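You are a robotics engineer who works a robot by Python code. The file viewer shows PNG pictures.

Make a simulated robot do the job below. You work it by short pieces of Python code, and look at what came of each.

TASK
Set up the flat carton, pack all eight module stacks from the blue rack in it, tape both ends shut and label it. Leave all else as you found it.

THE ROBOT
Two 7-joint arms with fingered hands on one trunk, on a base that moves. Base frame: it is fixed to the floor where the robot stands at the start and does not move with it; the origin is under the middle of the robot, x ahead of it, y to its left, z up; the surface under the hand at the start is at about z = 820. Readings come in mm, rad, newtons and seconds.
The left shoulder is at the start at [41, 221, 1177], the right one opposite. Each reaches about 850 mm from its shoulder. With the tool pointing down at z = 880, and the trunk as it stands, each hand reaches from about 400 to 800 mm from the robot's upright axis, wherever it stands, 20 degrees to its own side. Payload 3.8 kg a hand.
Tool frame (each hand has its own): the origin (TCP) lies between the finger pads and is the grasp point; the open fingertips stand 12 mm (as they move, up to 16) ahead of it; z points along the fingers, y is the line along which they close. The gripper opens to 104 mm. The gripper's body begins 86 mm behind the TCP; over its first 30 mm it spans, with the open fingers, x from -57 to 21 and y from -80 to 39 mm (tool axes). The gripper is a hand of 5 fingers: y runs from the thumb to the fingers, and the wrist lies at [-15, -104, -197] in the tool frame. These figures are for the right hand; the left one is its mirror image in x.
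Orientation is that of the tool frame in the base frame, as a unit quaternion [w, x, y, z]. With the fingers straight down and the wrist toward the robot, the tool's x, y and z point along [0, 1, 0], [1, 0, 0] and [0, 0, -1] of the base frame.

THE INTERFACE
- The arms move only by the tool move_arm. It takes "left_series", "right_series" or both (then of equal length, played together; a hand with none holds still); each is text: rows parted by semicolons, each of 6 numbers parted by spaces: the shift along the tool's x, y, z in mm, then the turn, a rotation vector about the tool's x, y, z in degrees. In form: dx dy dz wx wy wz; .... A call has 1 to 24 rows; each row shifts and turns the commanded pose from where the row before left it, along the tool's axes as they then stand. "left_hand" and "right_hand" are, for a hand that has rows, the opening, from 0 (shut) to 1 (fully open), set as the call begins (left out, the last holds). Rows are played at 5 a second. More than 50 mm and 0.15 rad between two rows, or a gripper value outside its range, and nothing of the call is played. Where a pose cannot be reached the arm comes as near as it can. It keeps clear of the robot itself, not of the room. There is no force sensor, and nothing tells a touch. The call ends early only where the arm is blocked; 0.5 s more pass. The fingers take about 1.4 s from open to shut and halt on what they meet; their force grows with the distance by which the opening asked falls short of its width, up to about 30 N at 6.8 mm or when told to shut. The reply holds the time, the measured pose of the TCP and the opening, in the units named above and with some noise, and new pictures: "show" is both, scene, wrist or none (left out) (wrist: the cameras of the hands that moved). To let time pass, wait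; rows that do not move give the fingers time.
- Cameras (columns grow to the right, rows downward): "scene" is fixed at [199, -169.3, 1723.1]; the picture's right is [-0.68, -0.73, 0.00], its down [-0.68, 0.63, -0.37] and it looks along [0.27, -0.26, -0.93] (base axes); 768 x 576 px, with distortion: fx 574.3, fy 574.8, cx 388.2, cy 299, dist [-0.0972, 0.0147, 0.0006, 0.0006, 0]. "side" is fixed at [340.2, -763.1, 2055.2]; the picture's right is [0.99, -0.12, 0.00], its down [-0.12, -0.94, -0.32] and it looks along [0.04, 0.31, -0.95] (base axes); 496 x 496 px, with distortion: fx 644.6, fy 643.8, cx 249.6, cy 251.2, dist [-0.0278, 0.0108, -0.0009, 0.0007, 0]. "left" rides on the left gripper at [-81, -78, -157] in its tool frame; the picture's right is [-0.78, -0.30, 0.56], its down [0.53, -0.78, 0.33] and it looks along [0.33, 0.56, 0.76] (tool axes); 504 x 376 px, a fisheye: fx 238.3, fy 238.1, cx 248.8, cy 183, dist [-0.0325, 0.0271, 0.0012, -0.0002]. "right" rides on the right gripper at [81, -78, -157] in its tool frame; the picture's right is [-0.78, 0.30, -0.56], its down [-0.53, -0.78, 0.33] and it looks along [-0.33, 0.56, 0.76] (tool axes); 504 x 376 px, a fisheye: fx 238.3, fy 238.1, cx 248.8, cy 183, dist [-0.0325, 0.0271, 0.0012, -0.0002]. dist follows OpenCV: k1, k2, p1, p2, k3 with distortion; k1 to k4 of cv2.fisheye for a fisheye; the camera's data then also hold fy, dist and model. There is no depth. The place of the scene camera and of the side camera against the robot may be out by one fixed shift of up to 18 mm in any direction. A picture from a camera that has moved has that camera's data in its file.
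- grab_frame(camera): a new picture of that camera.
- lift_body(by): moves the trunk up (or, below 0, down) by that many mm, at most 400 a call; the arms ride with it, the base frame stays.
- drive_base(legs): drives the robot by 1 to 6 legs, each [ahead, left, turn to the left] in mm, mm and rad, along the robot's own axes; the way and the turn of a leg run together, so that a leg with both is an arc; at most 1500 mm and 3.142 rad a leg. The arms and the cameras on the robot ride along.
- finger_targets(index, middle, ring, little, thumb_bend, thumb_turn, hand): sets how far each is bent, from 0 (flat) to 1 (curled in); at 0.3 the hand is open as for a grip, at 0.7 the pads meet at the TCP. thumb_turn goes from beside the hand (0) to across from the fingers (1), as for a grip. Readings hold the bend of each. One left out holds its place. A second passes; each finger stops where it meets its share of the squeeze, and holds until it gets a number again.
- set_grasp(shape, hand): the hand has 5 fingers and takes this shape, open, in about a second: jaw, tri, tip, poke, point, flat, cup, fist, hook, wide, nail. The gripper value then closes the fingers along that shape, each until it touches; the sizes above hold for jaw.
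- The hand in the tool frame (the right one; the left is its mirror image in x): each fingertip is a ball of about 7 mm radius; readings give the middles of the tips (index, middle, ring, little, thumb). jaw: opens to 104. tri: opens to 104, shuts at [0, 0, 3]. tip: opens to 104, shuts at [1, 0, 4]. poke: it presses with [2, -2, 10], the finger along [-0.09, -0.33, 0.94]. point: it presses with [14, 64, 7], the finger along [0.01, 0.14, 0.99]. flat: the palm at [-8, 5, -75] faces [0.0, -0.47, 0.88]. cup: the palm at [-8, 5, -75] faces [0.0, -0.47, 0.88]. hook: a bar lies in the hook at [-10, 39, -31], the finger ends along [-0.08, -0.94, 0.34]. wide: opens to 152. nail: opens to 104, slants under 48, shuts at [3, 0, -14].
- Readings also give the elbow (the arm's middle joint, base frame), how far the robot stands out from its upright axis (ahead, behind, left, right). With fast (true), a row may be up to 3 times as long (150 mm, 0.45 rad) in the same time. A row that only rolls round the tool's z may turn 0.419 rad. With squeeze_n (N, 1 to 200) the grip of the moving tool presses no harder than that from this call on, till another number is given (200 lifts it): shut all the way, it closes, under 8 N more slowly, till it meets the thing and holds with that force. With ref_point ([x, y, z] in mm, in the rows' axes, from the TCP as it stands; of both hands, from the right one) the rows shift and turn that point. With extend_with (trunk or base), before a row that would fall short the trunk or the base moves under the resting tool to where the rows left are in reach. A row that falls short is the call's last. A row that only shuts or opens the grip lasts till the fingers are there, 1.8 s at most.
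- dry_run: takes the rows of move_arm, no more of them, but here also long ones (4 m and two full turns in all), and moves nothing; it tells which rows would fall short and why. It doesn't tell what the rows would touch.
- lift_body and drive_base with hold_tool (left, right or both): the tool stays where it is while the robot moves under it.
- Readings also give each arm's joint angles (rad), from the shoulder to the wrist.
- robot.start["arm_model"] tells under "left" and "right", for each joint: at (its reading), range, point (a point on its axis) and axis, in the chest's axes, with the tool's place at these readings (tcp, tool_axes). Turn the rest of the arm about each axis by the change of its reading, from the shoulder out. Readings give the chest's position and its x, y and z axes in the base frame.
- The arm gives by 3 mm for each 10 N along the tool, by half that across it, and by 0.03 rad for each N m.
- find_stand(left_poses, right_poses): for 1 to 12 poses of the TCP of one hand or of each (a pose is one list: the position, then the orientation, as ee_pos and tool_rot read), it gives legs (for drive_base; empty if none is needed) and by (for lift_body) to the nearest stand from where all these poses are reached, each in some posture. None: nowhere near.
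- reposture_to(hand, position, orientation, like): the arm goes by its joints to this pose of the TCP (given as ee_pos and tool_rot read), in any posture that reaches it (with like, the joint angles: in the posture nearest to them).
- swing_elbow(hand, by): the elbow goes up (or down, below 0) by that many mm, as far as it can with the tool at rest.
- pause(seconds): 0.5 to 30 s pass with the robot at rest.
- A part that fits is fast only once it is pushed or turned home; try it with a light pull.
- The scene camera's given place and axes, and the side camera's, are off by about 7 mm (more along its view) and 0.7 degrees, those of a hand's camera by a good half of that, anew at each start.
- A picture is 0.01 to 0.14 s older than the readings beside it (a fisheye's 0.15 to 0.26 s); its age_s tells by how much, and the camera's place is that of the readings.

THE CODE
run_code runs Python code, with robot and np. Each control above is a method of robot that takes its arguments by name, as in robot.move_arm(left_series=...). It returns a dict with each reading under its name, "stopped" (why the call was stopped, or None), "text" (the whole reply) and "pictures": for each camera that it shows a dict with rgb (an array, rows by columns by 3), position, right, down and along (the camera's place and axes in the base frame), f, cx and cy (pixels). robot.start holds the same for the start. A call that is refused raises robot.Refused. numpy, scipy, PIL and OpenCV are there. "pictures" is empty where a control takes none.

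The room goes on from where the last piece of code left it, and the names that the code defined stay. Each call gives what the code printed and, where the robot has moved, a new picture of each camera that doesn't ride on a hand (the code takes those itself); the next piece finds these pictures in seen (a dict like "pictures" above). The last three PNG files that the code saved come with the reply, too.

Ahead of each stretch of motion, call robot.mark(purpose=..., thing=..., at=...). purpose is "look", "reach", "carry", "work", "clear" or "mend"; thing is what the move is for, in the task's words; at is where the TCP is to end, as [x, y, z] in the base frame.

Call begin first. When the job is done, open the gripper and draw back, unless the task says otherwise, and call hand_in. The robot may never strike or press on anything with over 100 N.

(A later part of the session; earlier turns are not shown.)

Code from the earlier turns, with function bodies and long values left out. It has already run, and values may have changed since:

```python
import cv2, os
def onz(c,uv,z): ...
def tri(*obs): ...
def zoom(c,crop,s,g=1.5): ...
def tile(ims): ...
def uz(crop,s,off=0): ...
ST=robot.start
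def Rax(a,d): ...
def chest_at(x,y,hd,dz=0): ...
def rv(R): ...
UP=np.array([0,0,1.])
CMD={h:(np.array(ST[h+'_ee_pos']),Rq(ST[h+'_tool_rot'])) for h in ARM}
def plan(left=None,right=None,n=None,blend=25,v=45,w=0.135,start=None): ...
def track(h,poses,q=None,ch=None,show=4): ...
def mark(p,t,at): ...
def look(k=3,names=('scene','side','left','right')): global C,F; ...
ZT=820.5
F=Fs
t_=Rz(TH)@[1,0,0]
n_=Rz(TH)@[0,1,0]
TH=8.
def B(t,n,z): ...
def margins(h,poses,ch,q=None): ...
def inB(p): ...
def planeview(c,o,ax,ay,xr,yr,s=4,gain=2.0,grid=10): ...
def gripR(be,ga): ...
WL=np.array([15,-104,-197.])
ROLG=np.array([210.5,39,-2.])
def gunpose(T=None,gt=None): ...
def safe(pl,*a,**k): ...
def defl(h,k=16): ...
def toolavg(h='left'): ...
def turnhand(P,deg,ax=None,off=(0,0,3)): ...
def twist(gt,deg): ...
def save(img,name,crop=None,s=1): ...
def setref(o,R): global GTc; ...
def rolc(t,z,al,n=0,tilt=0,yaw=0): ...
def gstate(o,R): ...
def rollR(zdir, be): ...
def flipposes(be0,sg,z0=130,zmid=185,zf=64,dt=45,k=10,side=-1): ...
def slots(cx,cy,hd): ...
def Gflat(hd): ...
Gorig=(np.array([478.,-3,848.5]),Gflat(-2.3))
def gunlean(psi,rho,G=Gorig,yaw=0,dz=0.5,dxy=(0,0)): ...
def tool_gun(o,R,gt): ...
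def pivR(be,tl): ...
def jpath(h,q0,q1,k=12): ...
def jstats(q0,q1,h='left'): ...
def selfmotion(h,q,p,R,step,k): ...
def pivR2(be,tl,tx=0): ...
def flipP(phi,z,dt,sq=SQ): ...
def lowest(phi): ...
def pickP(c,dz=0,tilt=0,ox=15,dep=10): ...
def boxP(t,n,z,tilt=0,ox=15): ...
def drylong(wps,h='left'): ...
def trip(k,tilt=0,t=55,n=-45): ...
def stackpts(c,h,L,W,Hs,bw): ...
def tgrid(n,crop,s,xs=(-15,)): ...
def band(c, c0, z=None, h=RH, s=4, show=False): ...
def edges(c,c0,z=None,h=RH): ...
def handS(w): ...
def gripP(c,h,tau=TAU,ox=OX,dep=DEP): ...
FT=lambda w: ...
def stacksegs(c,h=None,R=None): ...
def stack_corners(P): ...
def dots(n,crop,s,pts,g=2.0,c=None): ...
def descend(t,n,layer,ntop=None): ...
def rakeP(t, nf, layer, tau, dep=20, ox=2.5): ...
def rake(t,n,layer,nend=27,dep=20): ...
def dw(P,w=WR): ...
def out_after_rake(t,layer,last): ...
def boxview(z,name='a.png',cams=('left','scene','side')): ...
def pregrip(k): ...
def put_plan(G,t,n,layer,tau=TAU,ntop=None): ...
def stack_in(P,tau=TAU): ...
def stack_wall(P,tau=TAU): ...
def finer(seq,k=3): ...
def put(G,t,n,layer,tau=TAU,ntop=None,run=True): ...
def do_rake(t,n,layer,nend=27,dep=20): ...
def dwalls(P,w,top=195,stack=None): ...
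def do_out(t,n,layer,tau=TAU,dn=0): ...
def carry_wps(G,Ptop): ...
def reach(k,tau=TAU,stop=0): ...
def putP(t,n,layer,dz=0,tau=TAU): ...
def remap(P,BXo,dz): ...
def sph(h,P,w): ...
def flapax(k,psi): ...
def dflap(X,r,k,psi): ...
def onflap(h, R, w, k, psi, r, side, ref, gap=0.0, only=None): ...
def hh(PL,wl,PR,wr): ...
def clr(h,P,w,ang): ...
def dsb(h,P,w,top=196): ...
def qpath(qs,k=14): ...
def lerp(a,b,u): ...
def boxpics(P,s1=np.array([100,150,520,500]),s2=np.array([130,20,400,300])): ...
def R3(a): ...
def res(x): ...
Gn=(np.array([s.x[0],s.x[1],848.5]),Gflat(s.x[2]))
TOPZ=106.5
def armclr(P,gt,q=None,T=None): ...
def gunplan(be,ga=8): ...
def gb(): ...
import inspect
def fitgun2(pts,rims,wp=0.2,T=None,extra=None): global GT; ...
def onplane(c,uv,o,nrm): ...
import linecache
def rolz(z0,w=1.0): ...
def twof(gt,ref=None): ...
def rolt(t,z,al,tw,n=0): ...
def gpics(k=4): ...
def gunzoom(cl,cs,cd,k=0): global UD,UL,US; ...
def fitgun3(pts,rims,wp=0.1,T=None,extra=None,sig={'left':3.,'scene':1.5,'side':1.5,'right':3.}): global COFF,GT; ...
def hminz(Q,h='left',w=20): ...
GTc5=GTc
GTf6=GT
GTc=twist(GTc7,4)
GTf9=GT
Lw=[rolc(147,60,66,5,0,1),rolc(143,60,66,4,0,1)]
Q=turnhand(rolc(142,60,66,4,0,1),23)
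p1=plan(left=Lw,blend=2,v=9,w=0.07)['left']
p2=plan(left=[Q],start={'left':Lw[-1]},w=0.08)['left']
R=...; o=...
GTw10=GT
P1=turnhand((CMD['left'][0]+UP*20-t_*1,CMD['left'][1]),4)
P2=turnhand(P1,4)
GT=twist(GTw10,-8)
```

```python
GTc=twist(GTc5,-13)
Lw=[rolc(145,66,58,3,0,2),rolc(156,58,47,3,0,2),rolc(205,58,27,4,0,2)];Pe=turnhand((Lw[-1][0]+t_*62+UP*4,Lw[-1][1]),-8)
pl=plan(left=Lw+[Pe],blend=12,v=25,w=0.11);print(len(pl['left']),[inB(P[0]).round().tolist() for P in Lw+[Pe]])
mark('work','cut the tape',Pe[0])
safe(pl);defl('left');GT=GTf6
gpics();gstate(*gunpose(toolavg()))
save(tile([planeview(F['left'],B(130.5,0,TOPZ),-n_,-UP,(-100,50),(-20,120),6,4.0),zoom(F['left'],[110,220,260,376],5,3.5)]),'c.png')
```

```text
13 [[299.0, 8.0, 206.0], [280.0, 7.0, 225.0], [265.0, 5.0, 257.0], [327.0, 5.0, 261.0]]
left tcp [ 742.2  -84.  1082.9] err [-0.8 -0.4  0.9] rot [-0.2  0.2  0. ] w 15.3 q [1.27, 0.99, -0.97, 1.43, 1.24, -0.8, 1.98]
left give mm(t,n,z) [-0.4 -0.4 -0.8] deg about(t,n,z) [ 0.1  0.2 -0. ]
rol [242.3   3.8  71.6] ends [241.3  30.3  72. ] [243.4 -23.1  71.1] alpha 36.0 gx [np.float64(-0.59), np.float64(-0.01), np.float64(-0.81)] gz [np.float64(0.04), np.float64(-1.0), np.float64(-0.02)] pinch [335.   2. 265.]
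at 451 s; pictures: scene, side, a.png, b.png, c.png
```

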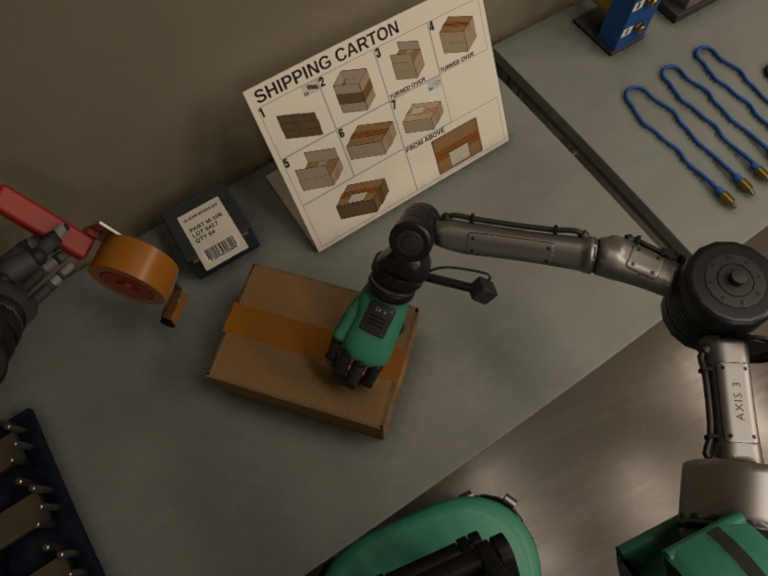

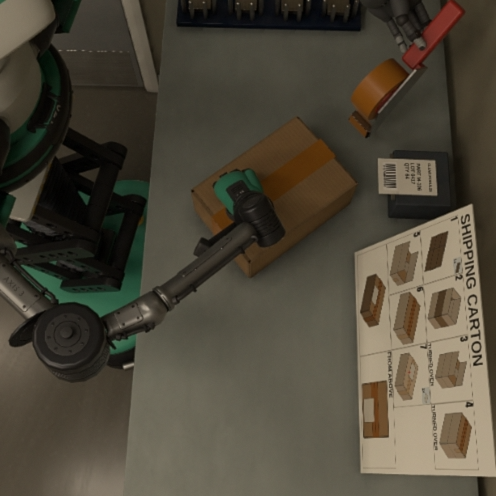

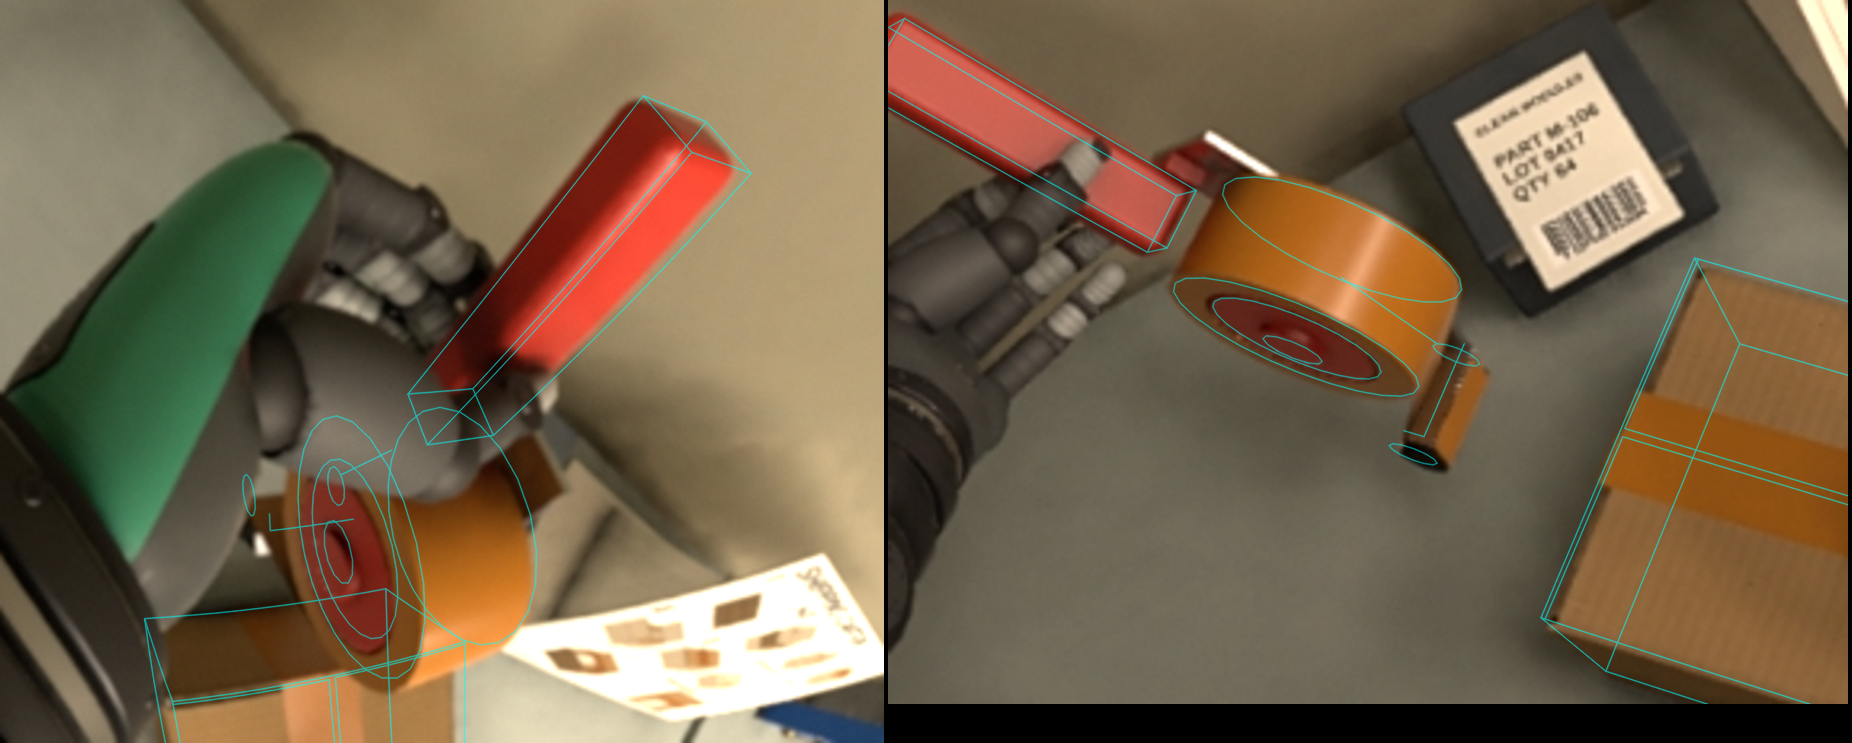

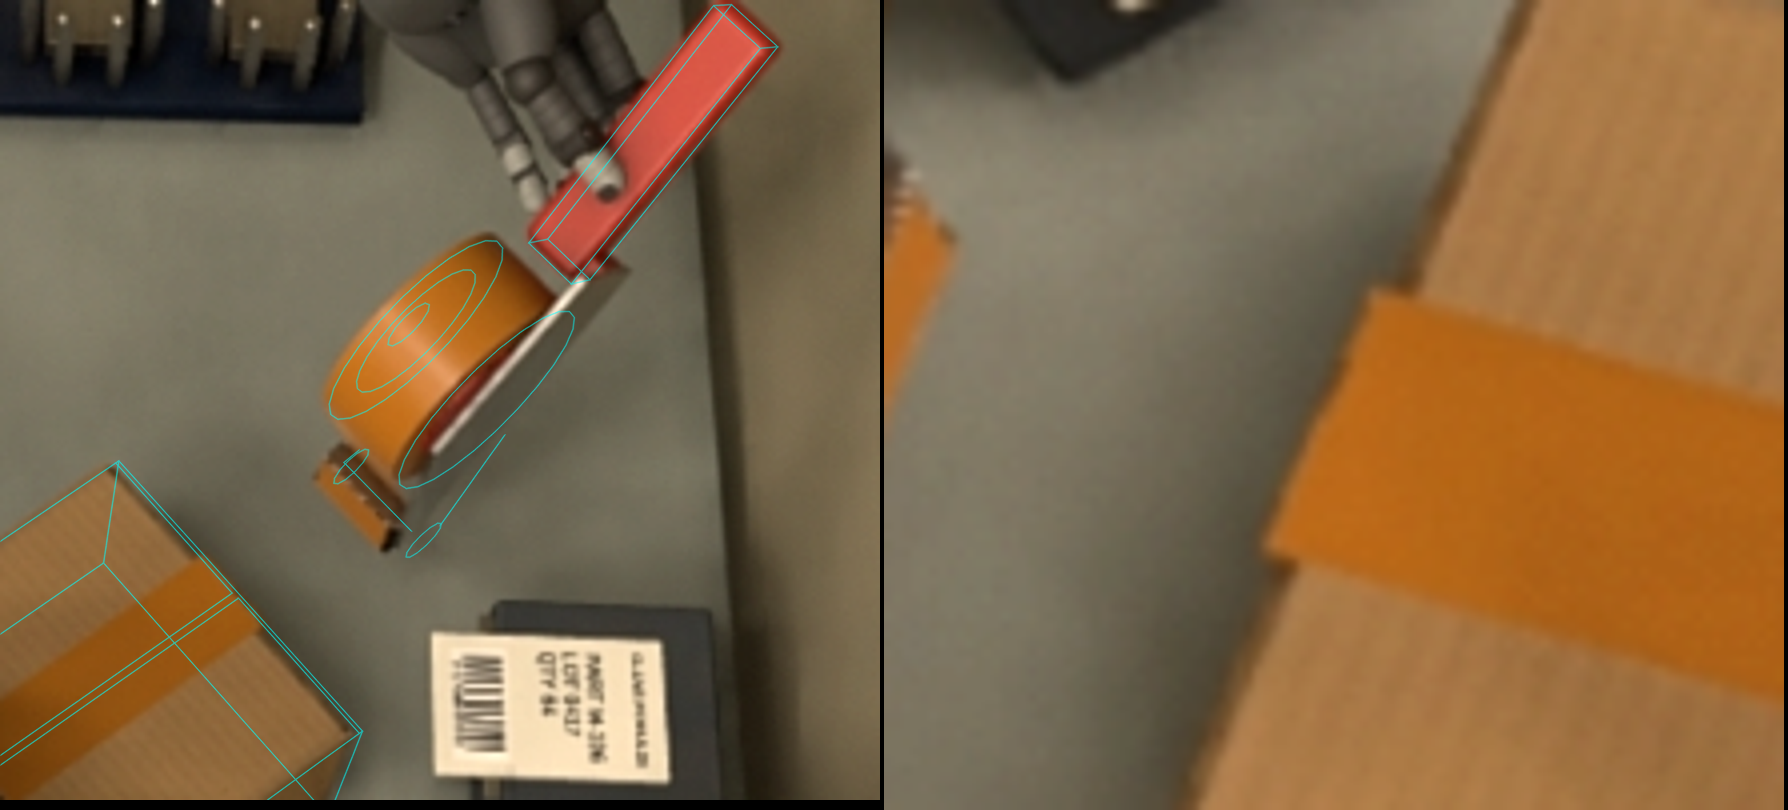

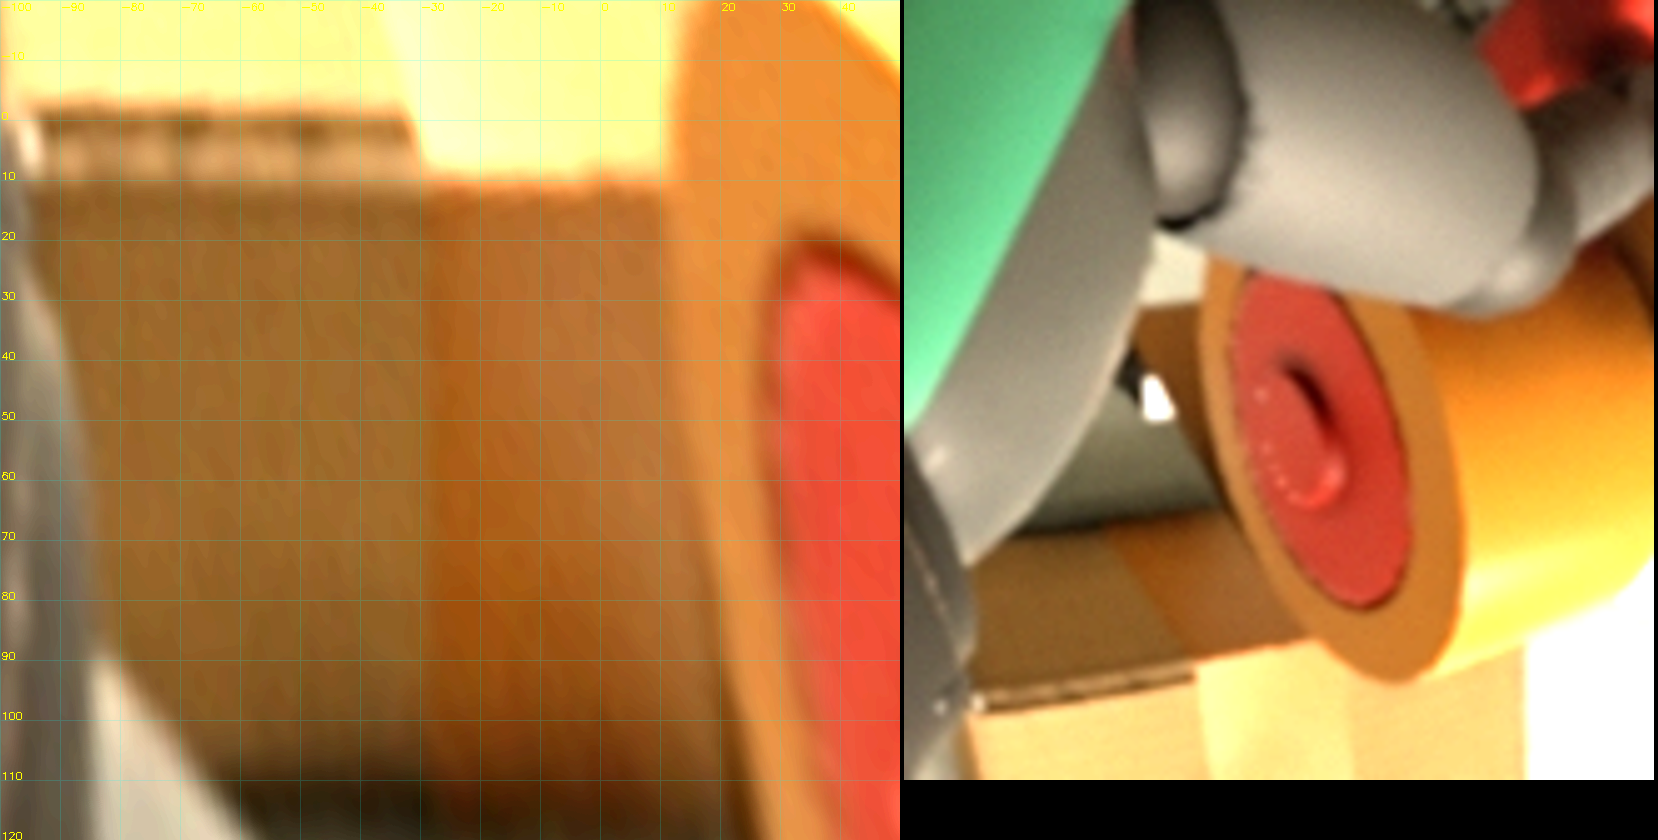

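```python
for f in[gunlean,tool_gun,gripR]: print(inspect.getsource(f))
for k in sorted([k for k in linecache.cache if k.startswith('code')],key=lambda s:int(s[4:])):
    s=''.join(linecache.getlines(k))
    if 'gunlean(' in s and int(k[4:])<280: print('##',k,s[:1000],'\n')
print(Gorig,Gn)
gunzoom([140,120,360,370],[0,170,220,340],[330,0,480,150],k=4)
```

```text
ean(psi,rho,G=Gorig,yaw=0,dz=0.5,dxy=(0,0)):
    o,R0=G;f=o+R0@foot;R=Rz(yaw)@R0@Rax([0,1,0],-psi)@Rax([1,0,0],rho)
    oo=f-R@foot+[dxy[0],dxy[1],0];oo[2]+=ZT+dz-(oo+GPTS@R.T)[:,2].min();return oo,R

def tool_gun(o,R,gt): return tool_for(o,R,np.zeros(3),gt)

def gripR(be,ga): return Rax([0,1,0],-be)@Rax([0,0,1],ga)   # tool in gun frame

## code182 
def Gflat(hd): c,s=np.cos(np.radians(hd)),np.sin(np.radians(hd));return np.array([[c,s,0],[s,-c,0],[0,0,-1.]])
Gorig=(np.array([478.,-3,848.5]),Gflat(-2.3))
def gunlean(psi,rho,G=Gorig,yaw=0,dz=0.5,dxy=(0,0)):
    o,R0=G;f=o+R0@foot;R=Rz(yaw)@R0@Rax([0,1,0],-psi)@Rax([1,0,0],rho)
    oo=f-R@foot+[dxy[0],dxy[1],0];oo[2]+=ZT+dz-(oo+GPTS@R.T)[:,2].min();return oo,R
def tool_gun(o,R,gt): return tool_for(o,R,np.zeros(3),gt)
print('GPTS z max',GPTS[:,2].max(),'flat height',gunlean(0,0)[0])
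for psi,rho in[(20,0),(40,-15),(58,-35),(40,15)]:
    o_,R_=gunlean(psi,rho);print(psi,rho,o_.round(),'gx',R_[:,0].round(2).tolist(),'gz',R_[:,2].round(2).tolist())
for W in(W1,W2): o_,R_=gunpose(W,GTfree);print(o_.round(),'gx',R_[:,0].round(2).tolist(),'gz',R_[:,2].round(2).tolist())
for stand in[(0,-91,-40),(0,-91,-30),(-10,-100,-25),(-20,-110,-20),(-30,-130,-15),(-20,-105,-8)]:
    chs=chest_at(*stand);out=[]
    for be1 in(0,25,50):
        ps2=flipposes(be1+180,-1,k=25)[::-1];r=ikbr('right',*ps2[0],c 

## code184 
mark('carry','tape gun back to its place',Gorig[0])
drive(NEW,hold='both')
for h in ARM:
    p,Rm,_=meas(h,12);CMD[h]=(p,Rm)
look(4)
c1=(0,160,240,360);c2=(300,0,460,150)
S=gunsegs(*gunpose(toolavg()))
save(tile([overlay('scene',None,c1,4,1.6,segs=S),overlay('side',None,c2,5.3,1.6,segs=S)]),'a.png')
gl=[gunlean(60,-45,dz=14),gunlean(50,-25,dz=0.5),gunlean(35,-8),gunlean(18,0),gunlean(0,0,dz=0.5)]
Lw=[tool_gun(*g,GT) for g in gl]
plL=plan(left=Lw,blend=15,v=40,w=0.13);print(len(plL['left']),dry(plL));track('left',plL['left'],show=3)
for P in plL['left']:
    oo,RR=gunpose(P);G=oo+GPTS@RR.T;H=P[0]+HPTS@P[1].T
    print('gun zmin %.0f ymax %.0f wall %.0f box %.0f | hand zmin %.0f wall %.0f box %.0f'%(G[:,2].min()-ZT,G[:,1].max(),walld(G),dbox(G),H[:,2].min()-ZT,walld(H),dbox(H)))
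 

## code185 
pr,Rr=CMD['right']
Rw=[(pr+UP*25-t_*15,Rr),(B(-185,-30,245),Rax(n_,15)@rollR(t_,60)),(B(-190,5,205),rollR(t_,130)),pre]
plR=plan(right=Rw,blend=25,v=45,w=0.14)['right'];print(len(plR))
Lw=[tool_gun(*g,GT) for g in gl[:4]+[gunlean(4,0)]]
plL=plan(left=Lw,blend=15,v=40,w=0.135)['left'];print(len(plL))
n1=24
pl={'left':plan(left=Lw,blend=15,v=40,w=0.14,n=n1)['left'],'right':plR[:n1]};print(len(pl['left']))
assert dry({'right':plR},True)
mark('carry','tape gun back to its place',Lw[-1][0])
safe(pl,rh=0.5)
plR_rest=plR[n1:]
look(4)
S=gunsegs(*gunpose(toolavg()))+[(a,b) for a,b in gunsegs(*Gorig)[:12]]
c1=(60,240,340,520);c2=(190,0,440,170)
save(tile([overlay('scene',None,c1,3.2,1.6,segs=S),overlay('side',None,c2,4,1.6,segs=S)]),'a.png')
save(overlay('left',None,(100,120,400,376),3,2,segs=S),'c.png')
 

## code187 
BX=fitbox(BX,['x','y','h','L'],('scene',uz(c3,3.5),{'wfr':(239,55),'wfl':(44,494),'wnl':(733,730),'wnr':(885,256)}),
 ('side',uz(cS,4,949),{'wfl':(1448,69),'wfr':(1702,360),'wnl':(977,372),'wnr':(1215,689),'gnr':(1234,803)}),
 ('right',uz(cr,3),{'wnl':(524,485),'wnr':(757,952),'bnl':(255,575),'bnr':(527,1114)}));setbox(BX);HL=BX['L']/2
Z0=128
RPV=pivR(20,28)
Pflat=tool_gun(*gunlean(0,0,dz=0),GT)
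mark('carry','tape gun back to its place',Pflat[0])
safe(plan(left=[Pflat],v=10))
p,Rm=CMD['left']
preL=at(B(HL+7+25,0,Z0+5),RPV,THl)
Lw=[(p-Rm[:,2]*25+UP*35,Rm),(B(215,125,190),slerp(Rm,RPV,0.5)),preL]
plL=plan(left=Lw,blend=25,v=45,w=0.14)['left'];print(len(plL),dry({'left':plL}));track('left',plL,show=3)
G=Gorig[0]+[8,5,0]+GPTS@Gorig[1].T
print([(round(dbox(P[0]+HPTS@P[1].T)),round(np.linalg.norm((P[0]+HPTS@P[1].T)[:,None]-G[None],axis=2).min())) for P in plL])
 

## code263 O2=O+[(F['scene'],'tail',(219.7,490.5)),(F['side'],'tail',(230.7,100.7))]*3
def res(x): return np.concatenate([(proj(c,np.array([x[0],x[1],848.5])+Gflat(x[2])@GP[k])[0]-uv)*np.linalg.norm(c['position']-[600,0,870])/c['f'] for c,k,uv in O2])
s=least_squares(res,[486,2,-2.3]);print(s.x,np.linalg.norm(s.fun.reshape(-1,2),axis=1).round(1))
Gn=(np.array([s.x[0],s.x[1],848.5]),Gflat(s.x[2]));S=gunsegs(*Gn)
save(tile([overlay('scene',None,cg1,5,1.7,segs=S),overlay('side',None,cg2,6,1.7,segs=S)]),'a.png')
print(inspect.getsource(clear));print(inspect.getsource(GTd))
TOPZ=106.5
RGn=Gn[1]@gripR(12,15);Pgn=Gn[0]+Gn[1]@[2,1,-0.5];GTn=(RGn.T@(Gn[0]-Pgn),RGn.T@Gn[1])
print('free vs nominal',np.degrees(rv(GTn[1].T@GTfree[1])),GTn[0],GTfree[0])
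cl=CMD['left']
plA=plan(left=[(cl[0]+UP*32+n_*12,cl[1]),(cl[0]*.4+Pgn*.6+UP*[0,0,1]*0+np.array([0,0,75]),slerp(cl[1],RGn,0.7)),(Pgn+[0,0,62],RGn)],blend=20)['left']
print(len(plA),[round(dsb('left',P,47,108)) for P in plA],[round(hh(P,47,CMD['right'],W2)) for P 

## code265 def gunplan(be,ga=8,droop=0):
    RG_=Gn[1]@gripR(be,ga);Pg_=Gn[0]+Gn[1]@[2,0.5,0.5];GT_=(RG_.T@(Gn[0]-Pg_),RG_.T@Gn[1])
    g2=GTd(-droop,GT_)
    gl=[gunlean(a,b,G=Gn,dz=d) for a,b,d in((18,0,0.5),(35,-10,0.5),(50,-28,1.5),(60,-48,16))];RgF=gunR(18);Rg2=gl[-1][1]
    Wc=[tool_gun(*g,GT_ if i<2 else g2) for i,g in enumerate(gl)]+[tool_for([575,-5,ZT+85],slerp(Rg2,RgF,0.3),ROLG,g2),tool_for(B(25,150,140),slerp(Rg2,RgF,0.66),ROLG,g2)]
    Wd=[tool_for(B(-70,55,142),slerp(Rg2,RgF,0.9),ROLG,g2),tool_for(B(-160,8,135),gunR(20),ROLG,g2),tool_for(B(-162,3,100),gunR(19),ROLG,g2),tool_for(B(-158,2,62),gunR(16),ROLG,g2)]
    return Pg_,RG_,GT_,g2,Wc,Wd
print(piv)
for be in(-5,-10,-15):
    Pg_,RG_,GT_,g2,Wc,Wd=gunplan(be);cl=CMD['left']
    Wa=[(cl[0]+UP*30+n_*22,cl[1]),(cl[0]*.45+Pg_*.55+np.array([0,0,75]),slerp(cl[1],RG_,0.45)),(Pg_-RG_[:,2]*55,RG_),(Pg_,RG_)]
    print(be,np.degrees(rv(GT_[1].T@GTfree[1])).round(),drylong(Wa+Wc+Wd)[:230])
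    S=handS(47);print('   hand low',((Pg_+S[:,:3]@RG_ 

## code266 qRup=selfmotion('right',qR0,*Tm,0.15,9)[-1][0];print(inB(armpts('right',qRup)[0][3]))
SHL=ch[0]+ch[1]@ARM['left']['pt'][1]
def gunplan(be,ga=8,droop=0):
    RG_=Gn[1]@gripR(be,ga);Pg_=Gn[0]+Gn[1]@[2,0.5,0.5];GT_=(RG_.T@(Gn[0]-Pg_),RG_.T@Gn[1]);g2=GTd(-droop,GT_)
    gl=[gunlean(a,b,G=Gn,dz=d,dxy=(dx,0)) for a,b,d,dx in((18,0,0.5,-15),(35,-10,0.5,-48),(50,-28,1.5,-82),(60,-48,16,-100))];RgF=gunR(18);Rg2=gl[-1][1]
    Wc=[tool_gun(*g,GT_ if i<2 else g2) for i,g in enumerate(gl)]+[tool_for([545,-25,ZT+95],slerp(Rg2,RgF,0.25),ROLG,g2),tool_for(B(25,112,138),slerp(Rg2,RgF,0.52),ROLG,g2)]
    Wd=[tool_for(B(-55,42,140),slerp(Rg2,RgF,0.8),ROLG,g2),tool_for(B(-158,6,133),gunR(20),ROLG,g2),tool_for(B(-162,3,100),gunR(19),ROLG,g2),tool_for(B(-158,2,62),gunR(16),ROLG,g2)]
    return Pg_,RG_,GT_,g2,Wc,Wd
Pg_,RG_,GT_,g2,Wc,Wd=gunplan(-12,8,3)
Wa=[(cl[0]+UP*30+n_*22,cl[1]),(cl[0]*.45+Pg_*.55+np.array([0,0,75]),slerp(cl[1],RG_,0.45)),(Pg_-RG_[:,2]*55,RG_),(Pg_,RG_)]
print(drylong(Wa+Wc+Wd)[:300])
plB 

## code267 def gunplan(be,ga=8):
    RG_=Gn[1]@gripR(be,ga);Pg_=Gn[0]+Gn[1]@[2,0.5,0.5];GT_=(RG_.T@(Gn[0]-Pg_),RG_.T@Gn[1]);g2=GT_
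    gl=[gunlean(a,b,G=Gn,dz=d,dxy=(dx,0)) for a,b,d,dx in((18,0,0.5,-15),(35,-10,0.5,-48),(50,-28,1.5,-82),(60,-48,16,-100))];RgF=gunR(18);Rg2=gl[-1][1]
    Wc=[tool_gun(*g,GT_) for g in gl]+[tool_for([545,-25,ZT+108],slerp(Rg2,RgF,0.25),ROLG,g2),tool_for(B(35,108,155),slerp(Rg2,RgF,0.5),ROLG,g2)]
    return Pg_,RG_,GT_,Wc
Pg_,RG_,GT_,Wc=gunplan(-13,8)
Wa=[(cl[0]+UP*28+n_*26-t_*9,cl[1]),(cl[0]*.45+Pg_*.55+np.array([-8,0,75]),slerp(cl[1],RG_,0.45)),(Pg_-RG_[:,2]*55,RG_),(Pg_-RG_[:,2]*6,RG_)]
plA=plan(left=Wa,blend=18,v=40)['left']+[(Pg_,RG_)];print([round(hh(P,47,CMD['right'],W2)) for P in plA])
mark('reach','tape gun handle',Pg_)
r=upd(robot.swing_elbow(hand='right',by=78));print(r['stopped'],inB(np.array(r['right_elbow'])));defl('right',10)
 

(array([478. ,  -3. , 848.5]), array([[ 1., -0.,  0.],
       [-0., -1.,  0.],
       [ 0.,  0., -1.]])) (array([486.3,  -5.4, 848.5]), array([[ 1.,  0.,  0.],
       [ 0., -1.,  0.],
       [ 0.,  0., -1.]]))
at 451 s; pictures: a.png, b.png
```

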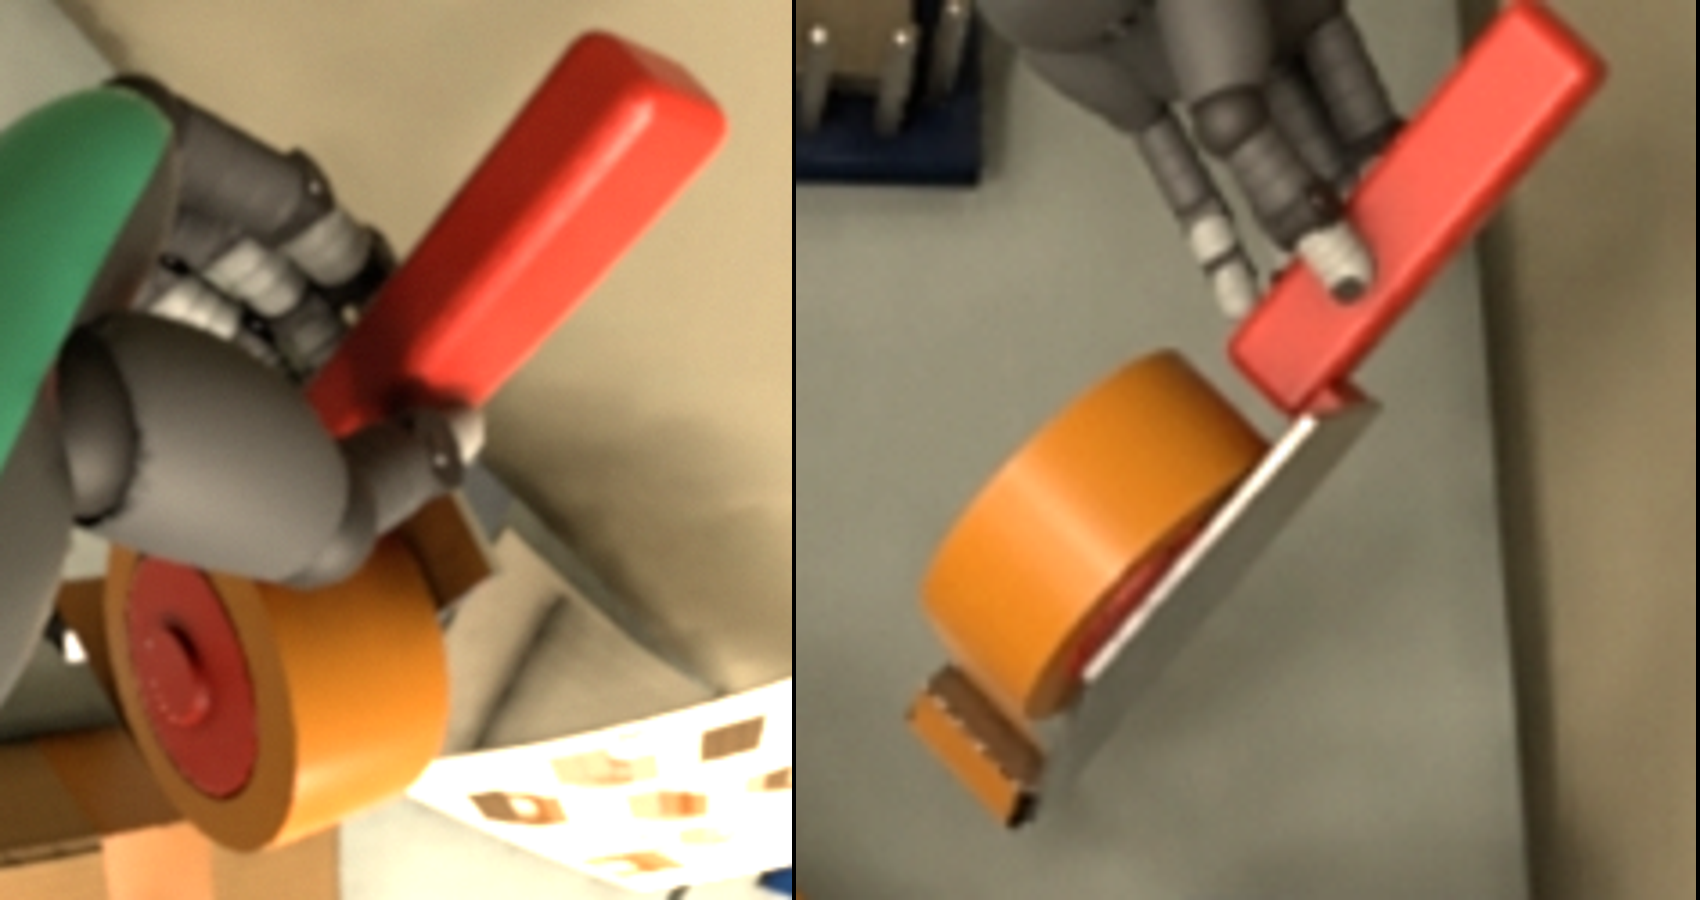

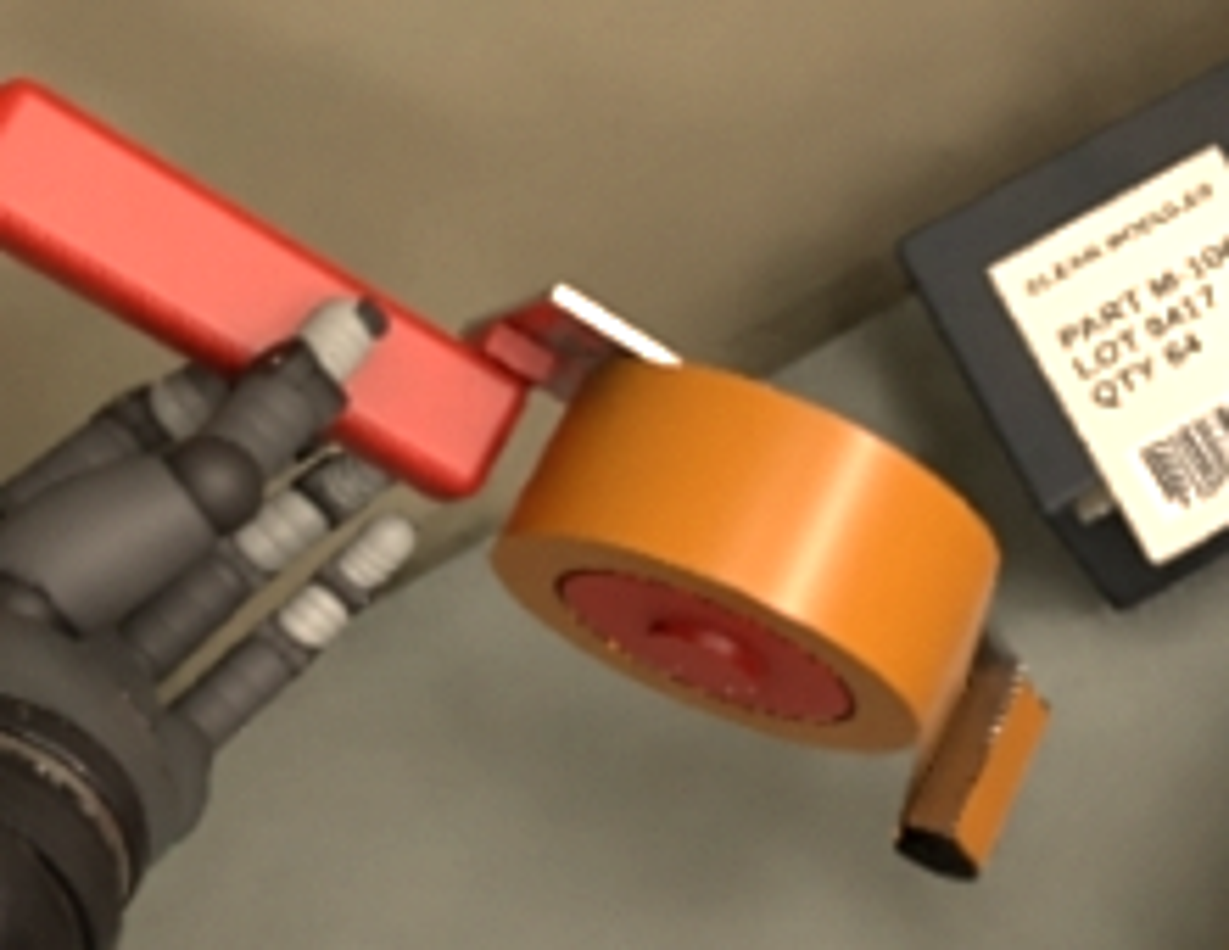

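```python
o,R=fitgun3([('left',UL,{'tail':(660,75),'knob':(162,675)}),('scene',US,{'knob':(700,660),(210.5,39,-30.5):(937,857),'bl':(953,832),'blb':(1022,672)}),('side',UD,{(-82,-6,0):(1565,30),'bl':(928,688),'blb':(1020,782)})],
 [('left',UL,(107,-26,-26),54,[(105,590),(122,700),(175,805),(242,850),(285,805),(293,710),(268,600)]),('left',UL,(107,-26,22),54,[(438,615),(448,690),(430,762)]),
  ('scene',US,(107,-26,-26),54,[(492,560),(560,533),(680,563),(800,620),(895,692),(916,735),(850,751),(700,703),(570,635)]),('scene',US,(107,-26,22),54,[(720,370),(850,420),(950,487),(998,550)]),
  ('side',UD,(107,-26,-26),54,[(1160,349),(1080,392),(1000,470),(940,552),(922,598)]),('side',UD,(107,-26,22),54,[(1262,450),(1180,520),(1100,600),(1045,680)])])
GTh=GT
look(12)
save(tile([zoom(F['scene'],[150,170,280,290],7.5,1.7),zoom(F['side'],[365,135,470,235],8.5,1.7)]),'a.png')
save(tile([zoom(F['scene'],[310,85,520,235],5.5,1.5),zoom(F['side'],[350,260,480,470],4,1.5)]),'b.png')
```

```text
resid [-2.2 -2.   1.8  0.5  0.8  1.1 -0.5  2.6 -1.  -0.4 -2.1 -2.1 -0.   2.5 -0.9 -1.9  4.1  0.8 -1.  -0.6  0.1  0.8  1.1 -0.3 -1.2 -0.1  0.3  1.  -0.7  0.2 -0.1  0.2  1.1  1.3 -0.4  0.1 -0.1  0.  -0.3
  0.2  0.8 -0.1  0.3 -0.4 -0.8 -0.5  2.3 -1.1 -1.7 -2.7]
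cam off {'left': [-2.2, 1.9, -3.8], 'scene': [0.2, -0.7, 0.1], 'side': [0.4, 0.2, 0.7]} left in tool [ 4.5  1.2 -1.3]
tips in gun [[3.0, 13.2, 3.9], [19.6, 13.4, -2.1], [32.7, 14.8, -12.3], [41.9, 15.4, -28.5], [3.4, -18.4, -0.8]] twof [-2.1 -2.1 -0.2]
rol [230.8   9.3  79. ] ends [229.9  35.8  80.2] [231.6 -17.6  77.8] alpha 39.8 gx [np.float64(-0.64), np.float64(0.01), np.float64(-0.77)] gz [np.float64(0.03), np.float64(-1.0), np.float64(-0.05)] pinch [335.   2. 266.]
at 451 s; pictures: a.png, b.png
```

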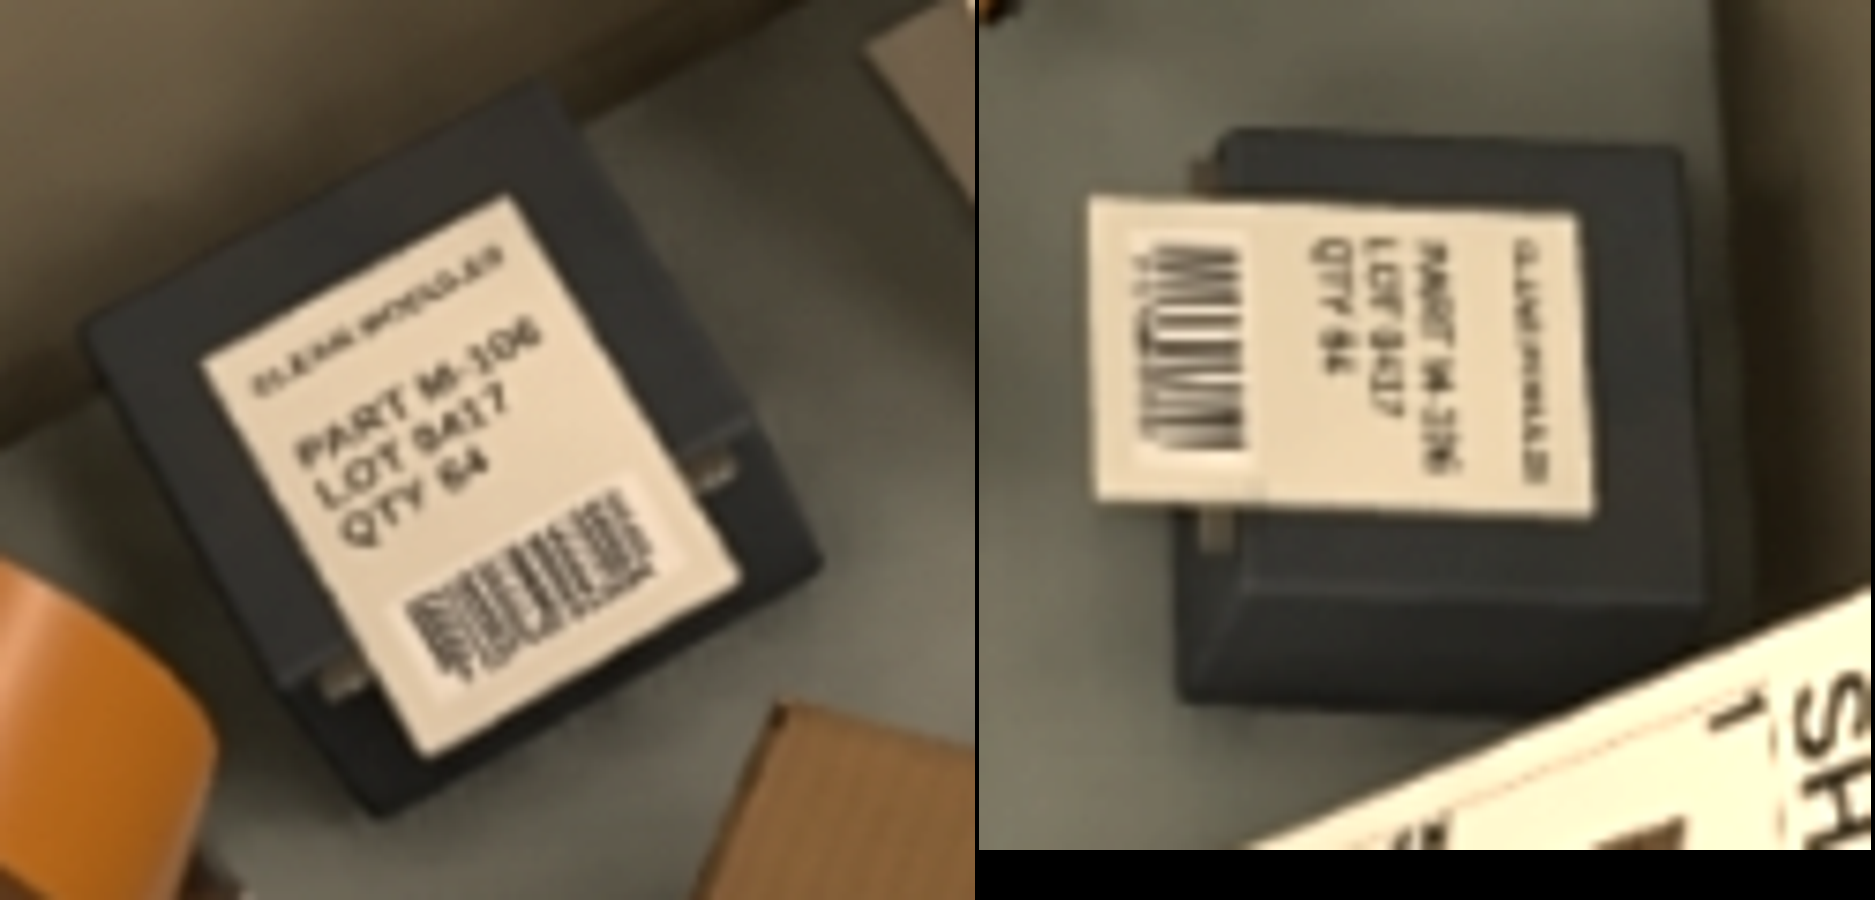

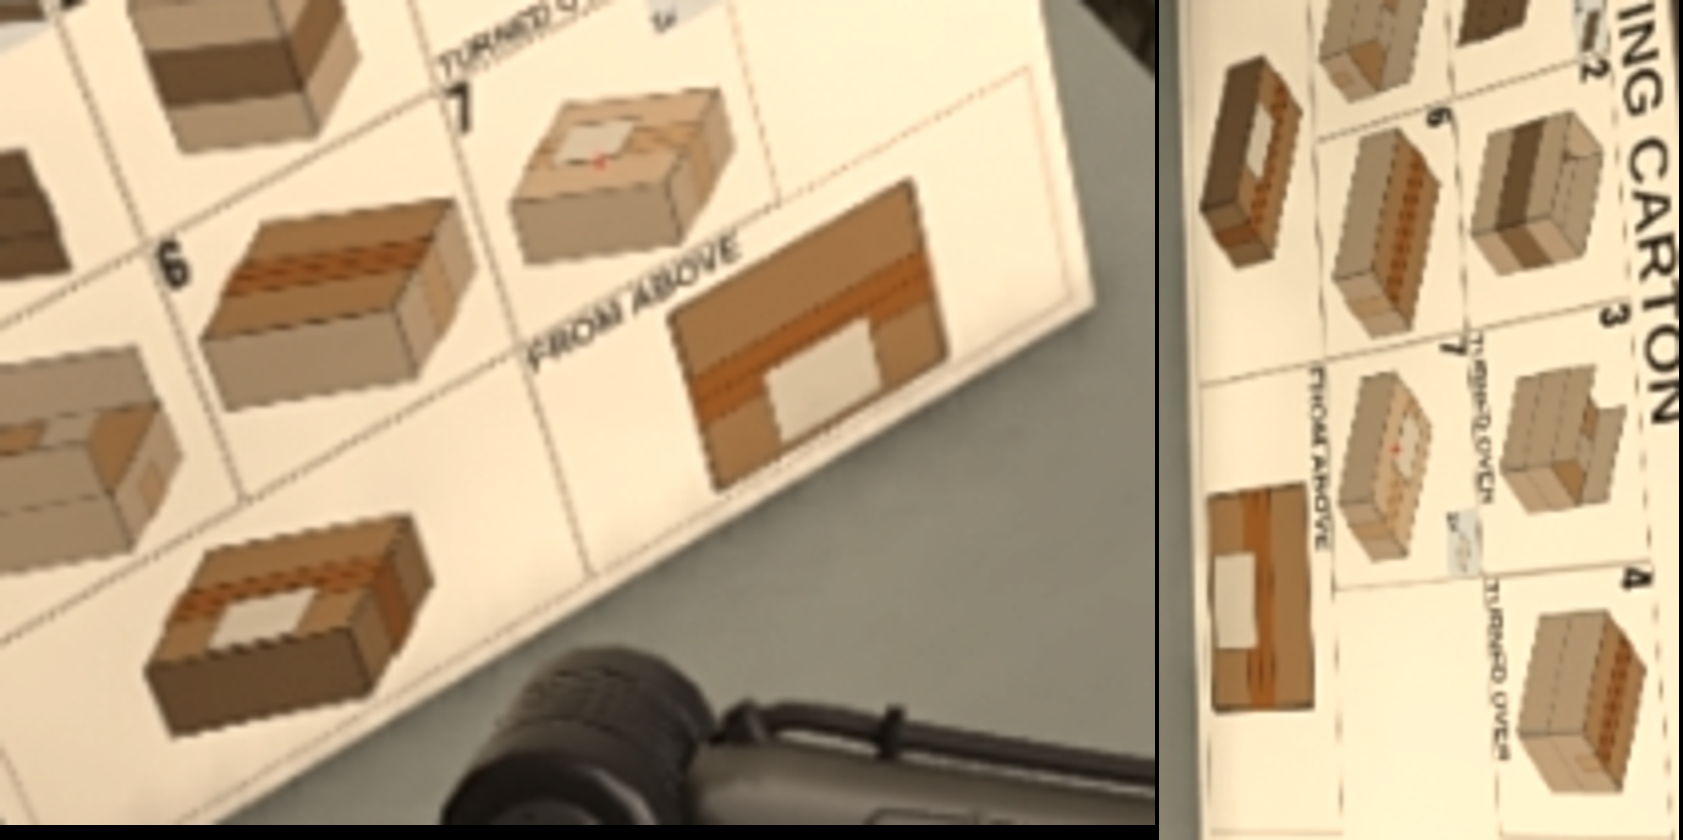

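```python
us=uz([150,170,280,290],7.5);ud=uz([365,135,470,235],8.5,979)
pairs={'l1':((200,362),(1577,213)),'l2':((508,193),(1595,517)),'l3':((742,578),(1095,499)),'l4':((425,760),(1087,197)),
 'sFL':((282,688),(1228,130)),'sFR':((752,418),(1248,588)),'sBL':((78,328),(1680,148)),'sBR':((540,77),(1702,603)),'gFR':((824,566),(1178,700)),
 'barL':((325,692),(1203,160)),'barR':((735,463),(1216,553))}
LB={}
for k,(a,b) in pairs.items():
    X,e=tri((F['scene'],us(*a)),(F['side'],ud(*b)));LB[k]=X;print(k,X.round(1),e.round(1),inB(X).round())
print('gFL',onz(F['scene'],us(378,820),ZT).round(1))
for a,b in[('l1','l2'),('l2','l3'),('l3','l4'),('l4','l1'),('sFL','sFR'),('sFL','sBL')]: d=LB[b]-LB[a];print(a,b,np.linalg.norm(d).round(1),np.degrees(np.arctan2(d[1],d[0])).round(1))
# card top view
u=uz([310,85,520,235],5.5);src=np.array([u(668,318),u(912,178),u(948,357),u(719,491)],'f4')
H=cv2.getPerspectiveTransform(src,np.array([[0,0],[265,0],[265,186],[0,186]],'f4')*4+40)
im=cv2.warpPerspective(F['scene']['rgb'],H,(265*4+80,186*4+80),flags=cv2.INTER_CUBIC);save(np.clip(im*1.5,0,255).astype('u1'),'a.png')
```

```text
l1 [ 788.9 -223.5  899.9] [0.1 0.1] [ 297. -139.   79.]
l2 [ 775.9 -299.9  899.4] [0.2 0.2] [ 248. -199.   79.]
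l3 [ 663.1 -279.6  896.9] [0.2 0.2] [ 160. -125.   76.]
l4 [ 676.2 -203.4  896.9] [0. 0.] [209. -65.  76.]
sFL [ 712.5 -190.4  896.5] [0.4 0.4] [247. -72.  76.]
sFR [ 693.9 -305.5  895.4] [0. 0.] [ 174. -163.   75.]
sBL [ 818.3 -208.4  896.7] [0.1 0.1] [ 330. -140.   76.]
sBR [ 795.9 -323.7  899. ] [0.4 0.4] [ 254. -229.   79.]
gFR [ 692.2 -305.5  826.9] [0.1 0.1] [ 173. -162.    6.]
barL [ 705.4 -196.9  895.6] [0.2 0.2] [238. -74.  75.]
barR [ 688.3 -295.9  894.7] [0.3 0.3] [ 174. -152.   74.]
gFL [ 716.2 -190.   820.5]
l1 l2 77.5 -99.7
l2 l3 114.7 169.8
l3 l4 77.4 80.2
l4 l1 114.6 -10.1
sFL sFR 116.5 -99.1
sFL sBL 107.4 -9.7
at 451 s; pictures: a.png
```

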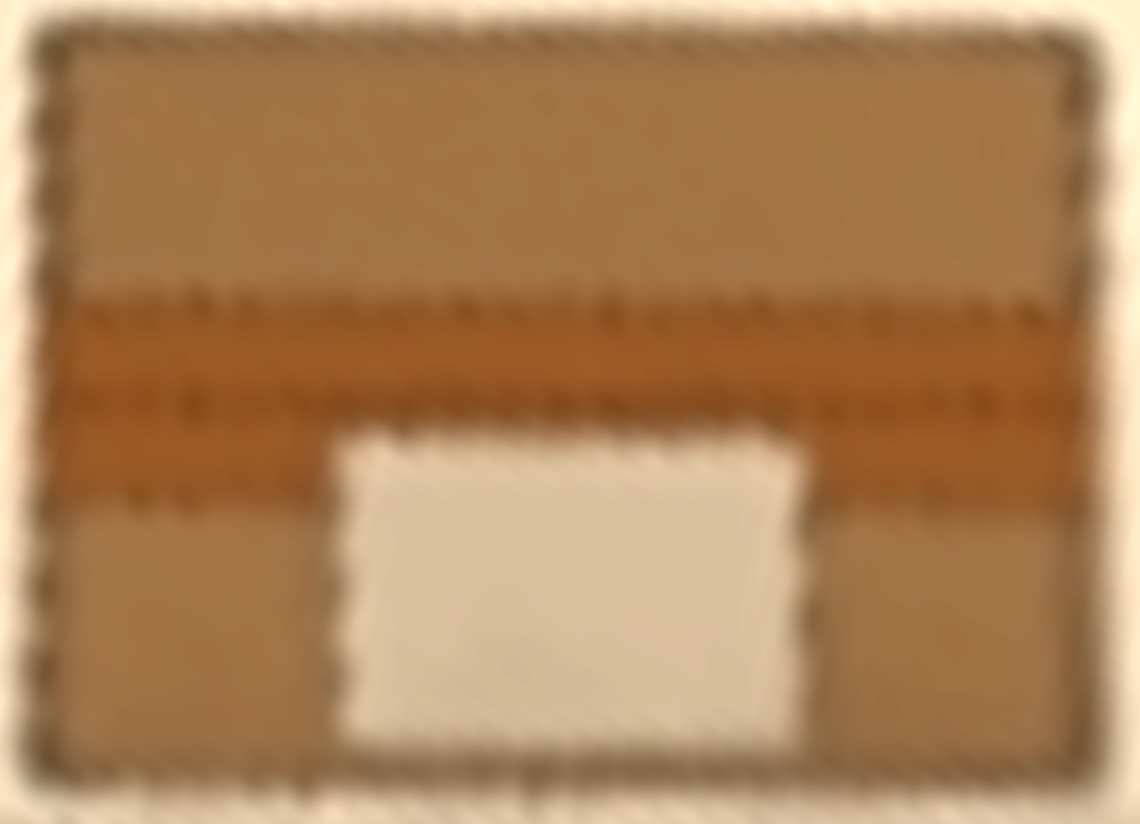

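```python
print(ST['trunk travel left (down, up)'],ST['robot x, y, heading'])
LH=-10.0;la=np.array([np.cos(np.radians(LH)),np.sin(np.radians(LH)),0]);lb=np.array([-la[1],la[0],0])
L4=np.array([676.2,-203.4,898.0])
def palmup(hd,p=0,roll=0):
    z=np.array([np.cos(np.radians(hd)),np.sin(np.radians(hd)),0]);y=-UP;x=np.cross(y,z);R=np.c_[x,y,z]
    return R@Rax([1,0,0],-p)@Rax([0,0,1],roll)
print(palmup(-100,17).round(2))
for dg in(0,10,20,30):
    Pp=(L4+la*11-lb*9,palmup(LH-90+dg));Pq=(B(-48,80,128),Rax(t_,17)@palmup(TH-90+dg))
    print('diag',dg,'wrists',(Pp[0]+Pp[1]@WL).round(),(Pq[0]+Pq[1]@WL).round(),'z axis',Pq[1][:,2].round(2))
    for st in[(-22.6,-111.2,-20,0),(-22.6,-111.2,-20,80),(-22.6,-111.2,-33,0),(-5,-60,-22,0),(10,10,-30,0),(-22.6,-111.2,-5,0)]:
        print('   ',st,margins('left',[Pp,Pq],chest_at(*st)))
```

```text
[-254.0, 203.0] [-22.6, -111.3, -0.349]
[[-1.   0.1 -0.2]
 [ 0.2  0.3 -0.9]
 [ 0.  -1.  -0.3]]
diag 0 wrists [ 705.  -18. 1002.] [ 289.  -75. 1106.] z axis [ 0.5 -0.8 -0.3]
    (-22.6, -111.2, -20, 0)  --  0.06
    (-22.6, -111.2, -20, 80)  --  0.17
    (-22.6, -111.2, -33, 0) 0.62  -- 
    (-5, -60, -22, 0)  --  0.11
    (10, 10, -30, 0) 0.51 0.18
    (-22.6, -111.2, -5, 0)  --  0.26
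diag 10 wrists [ 670.  -17. 1002.] [ 262.  -97. 1104.] z axis [ 0.6 -0.7 -0.3]
    (-22.6, -111.2, -20, 0) 0.44 0.04
    (-22.6, -111.2, -20, 80)  --  0.16
    (-22.6, -111.2, -33, 0) 0.96  -- 
    (-5, -60, -22, 0) 0.66 0.12
    (10, 10, -30, 0) 0.89 0.22
    (-22.6, -111.2, -5, 0)  --  0.23
diag 20 wrists [ 636.  -23. 1002.] [ 239. -122. 1101.] z axis [ 0.7 -0.6 -0.3]
    (-22.6, -111.2, -20, 0) 0.85 0.06
    (-22.6, -111.2, -20, 80) 0.49 0.18
    (-22.6, -111.2, -33, 0) 1.19  -- 
    (-5, -60, -22, 0) 0.96 0.16
    (10, 10, -30, 0) 1.08 0.28
    (-22.6, -111.2, -5, 0)  --  0.24
diag 30 wrists [ 604.  -34. 1002.] [ 221. -151. 1096.] z axis [ 0.8 -0.5 -0.2]
    (-22.6, -111.2, -20, 0) 1.06 0.12
    (-22.6, -111.2, -20, 80) 0.83 0.24
    (-22.6, -111.2, -33, 0) 1.12  -- 
    (-5, -60, -22, 0) 1.05 0.23
    (10, 10, -30, 0) 1.13 0.38
    (-22.6, -111.2, -5, 0) 0.51 0.29
at 451 s; pictures: none, as the robot has not moved
```

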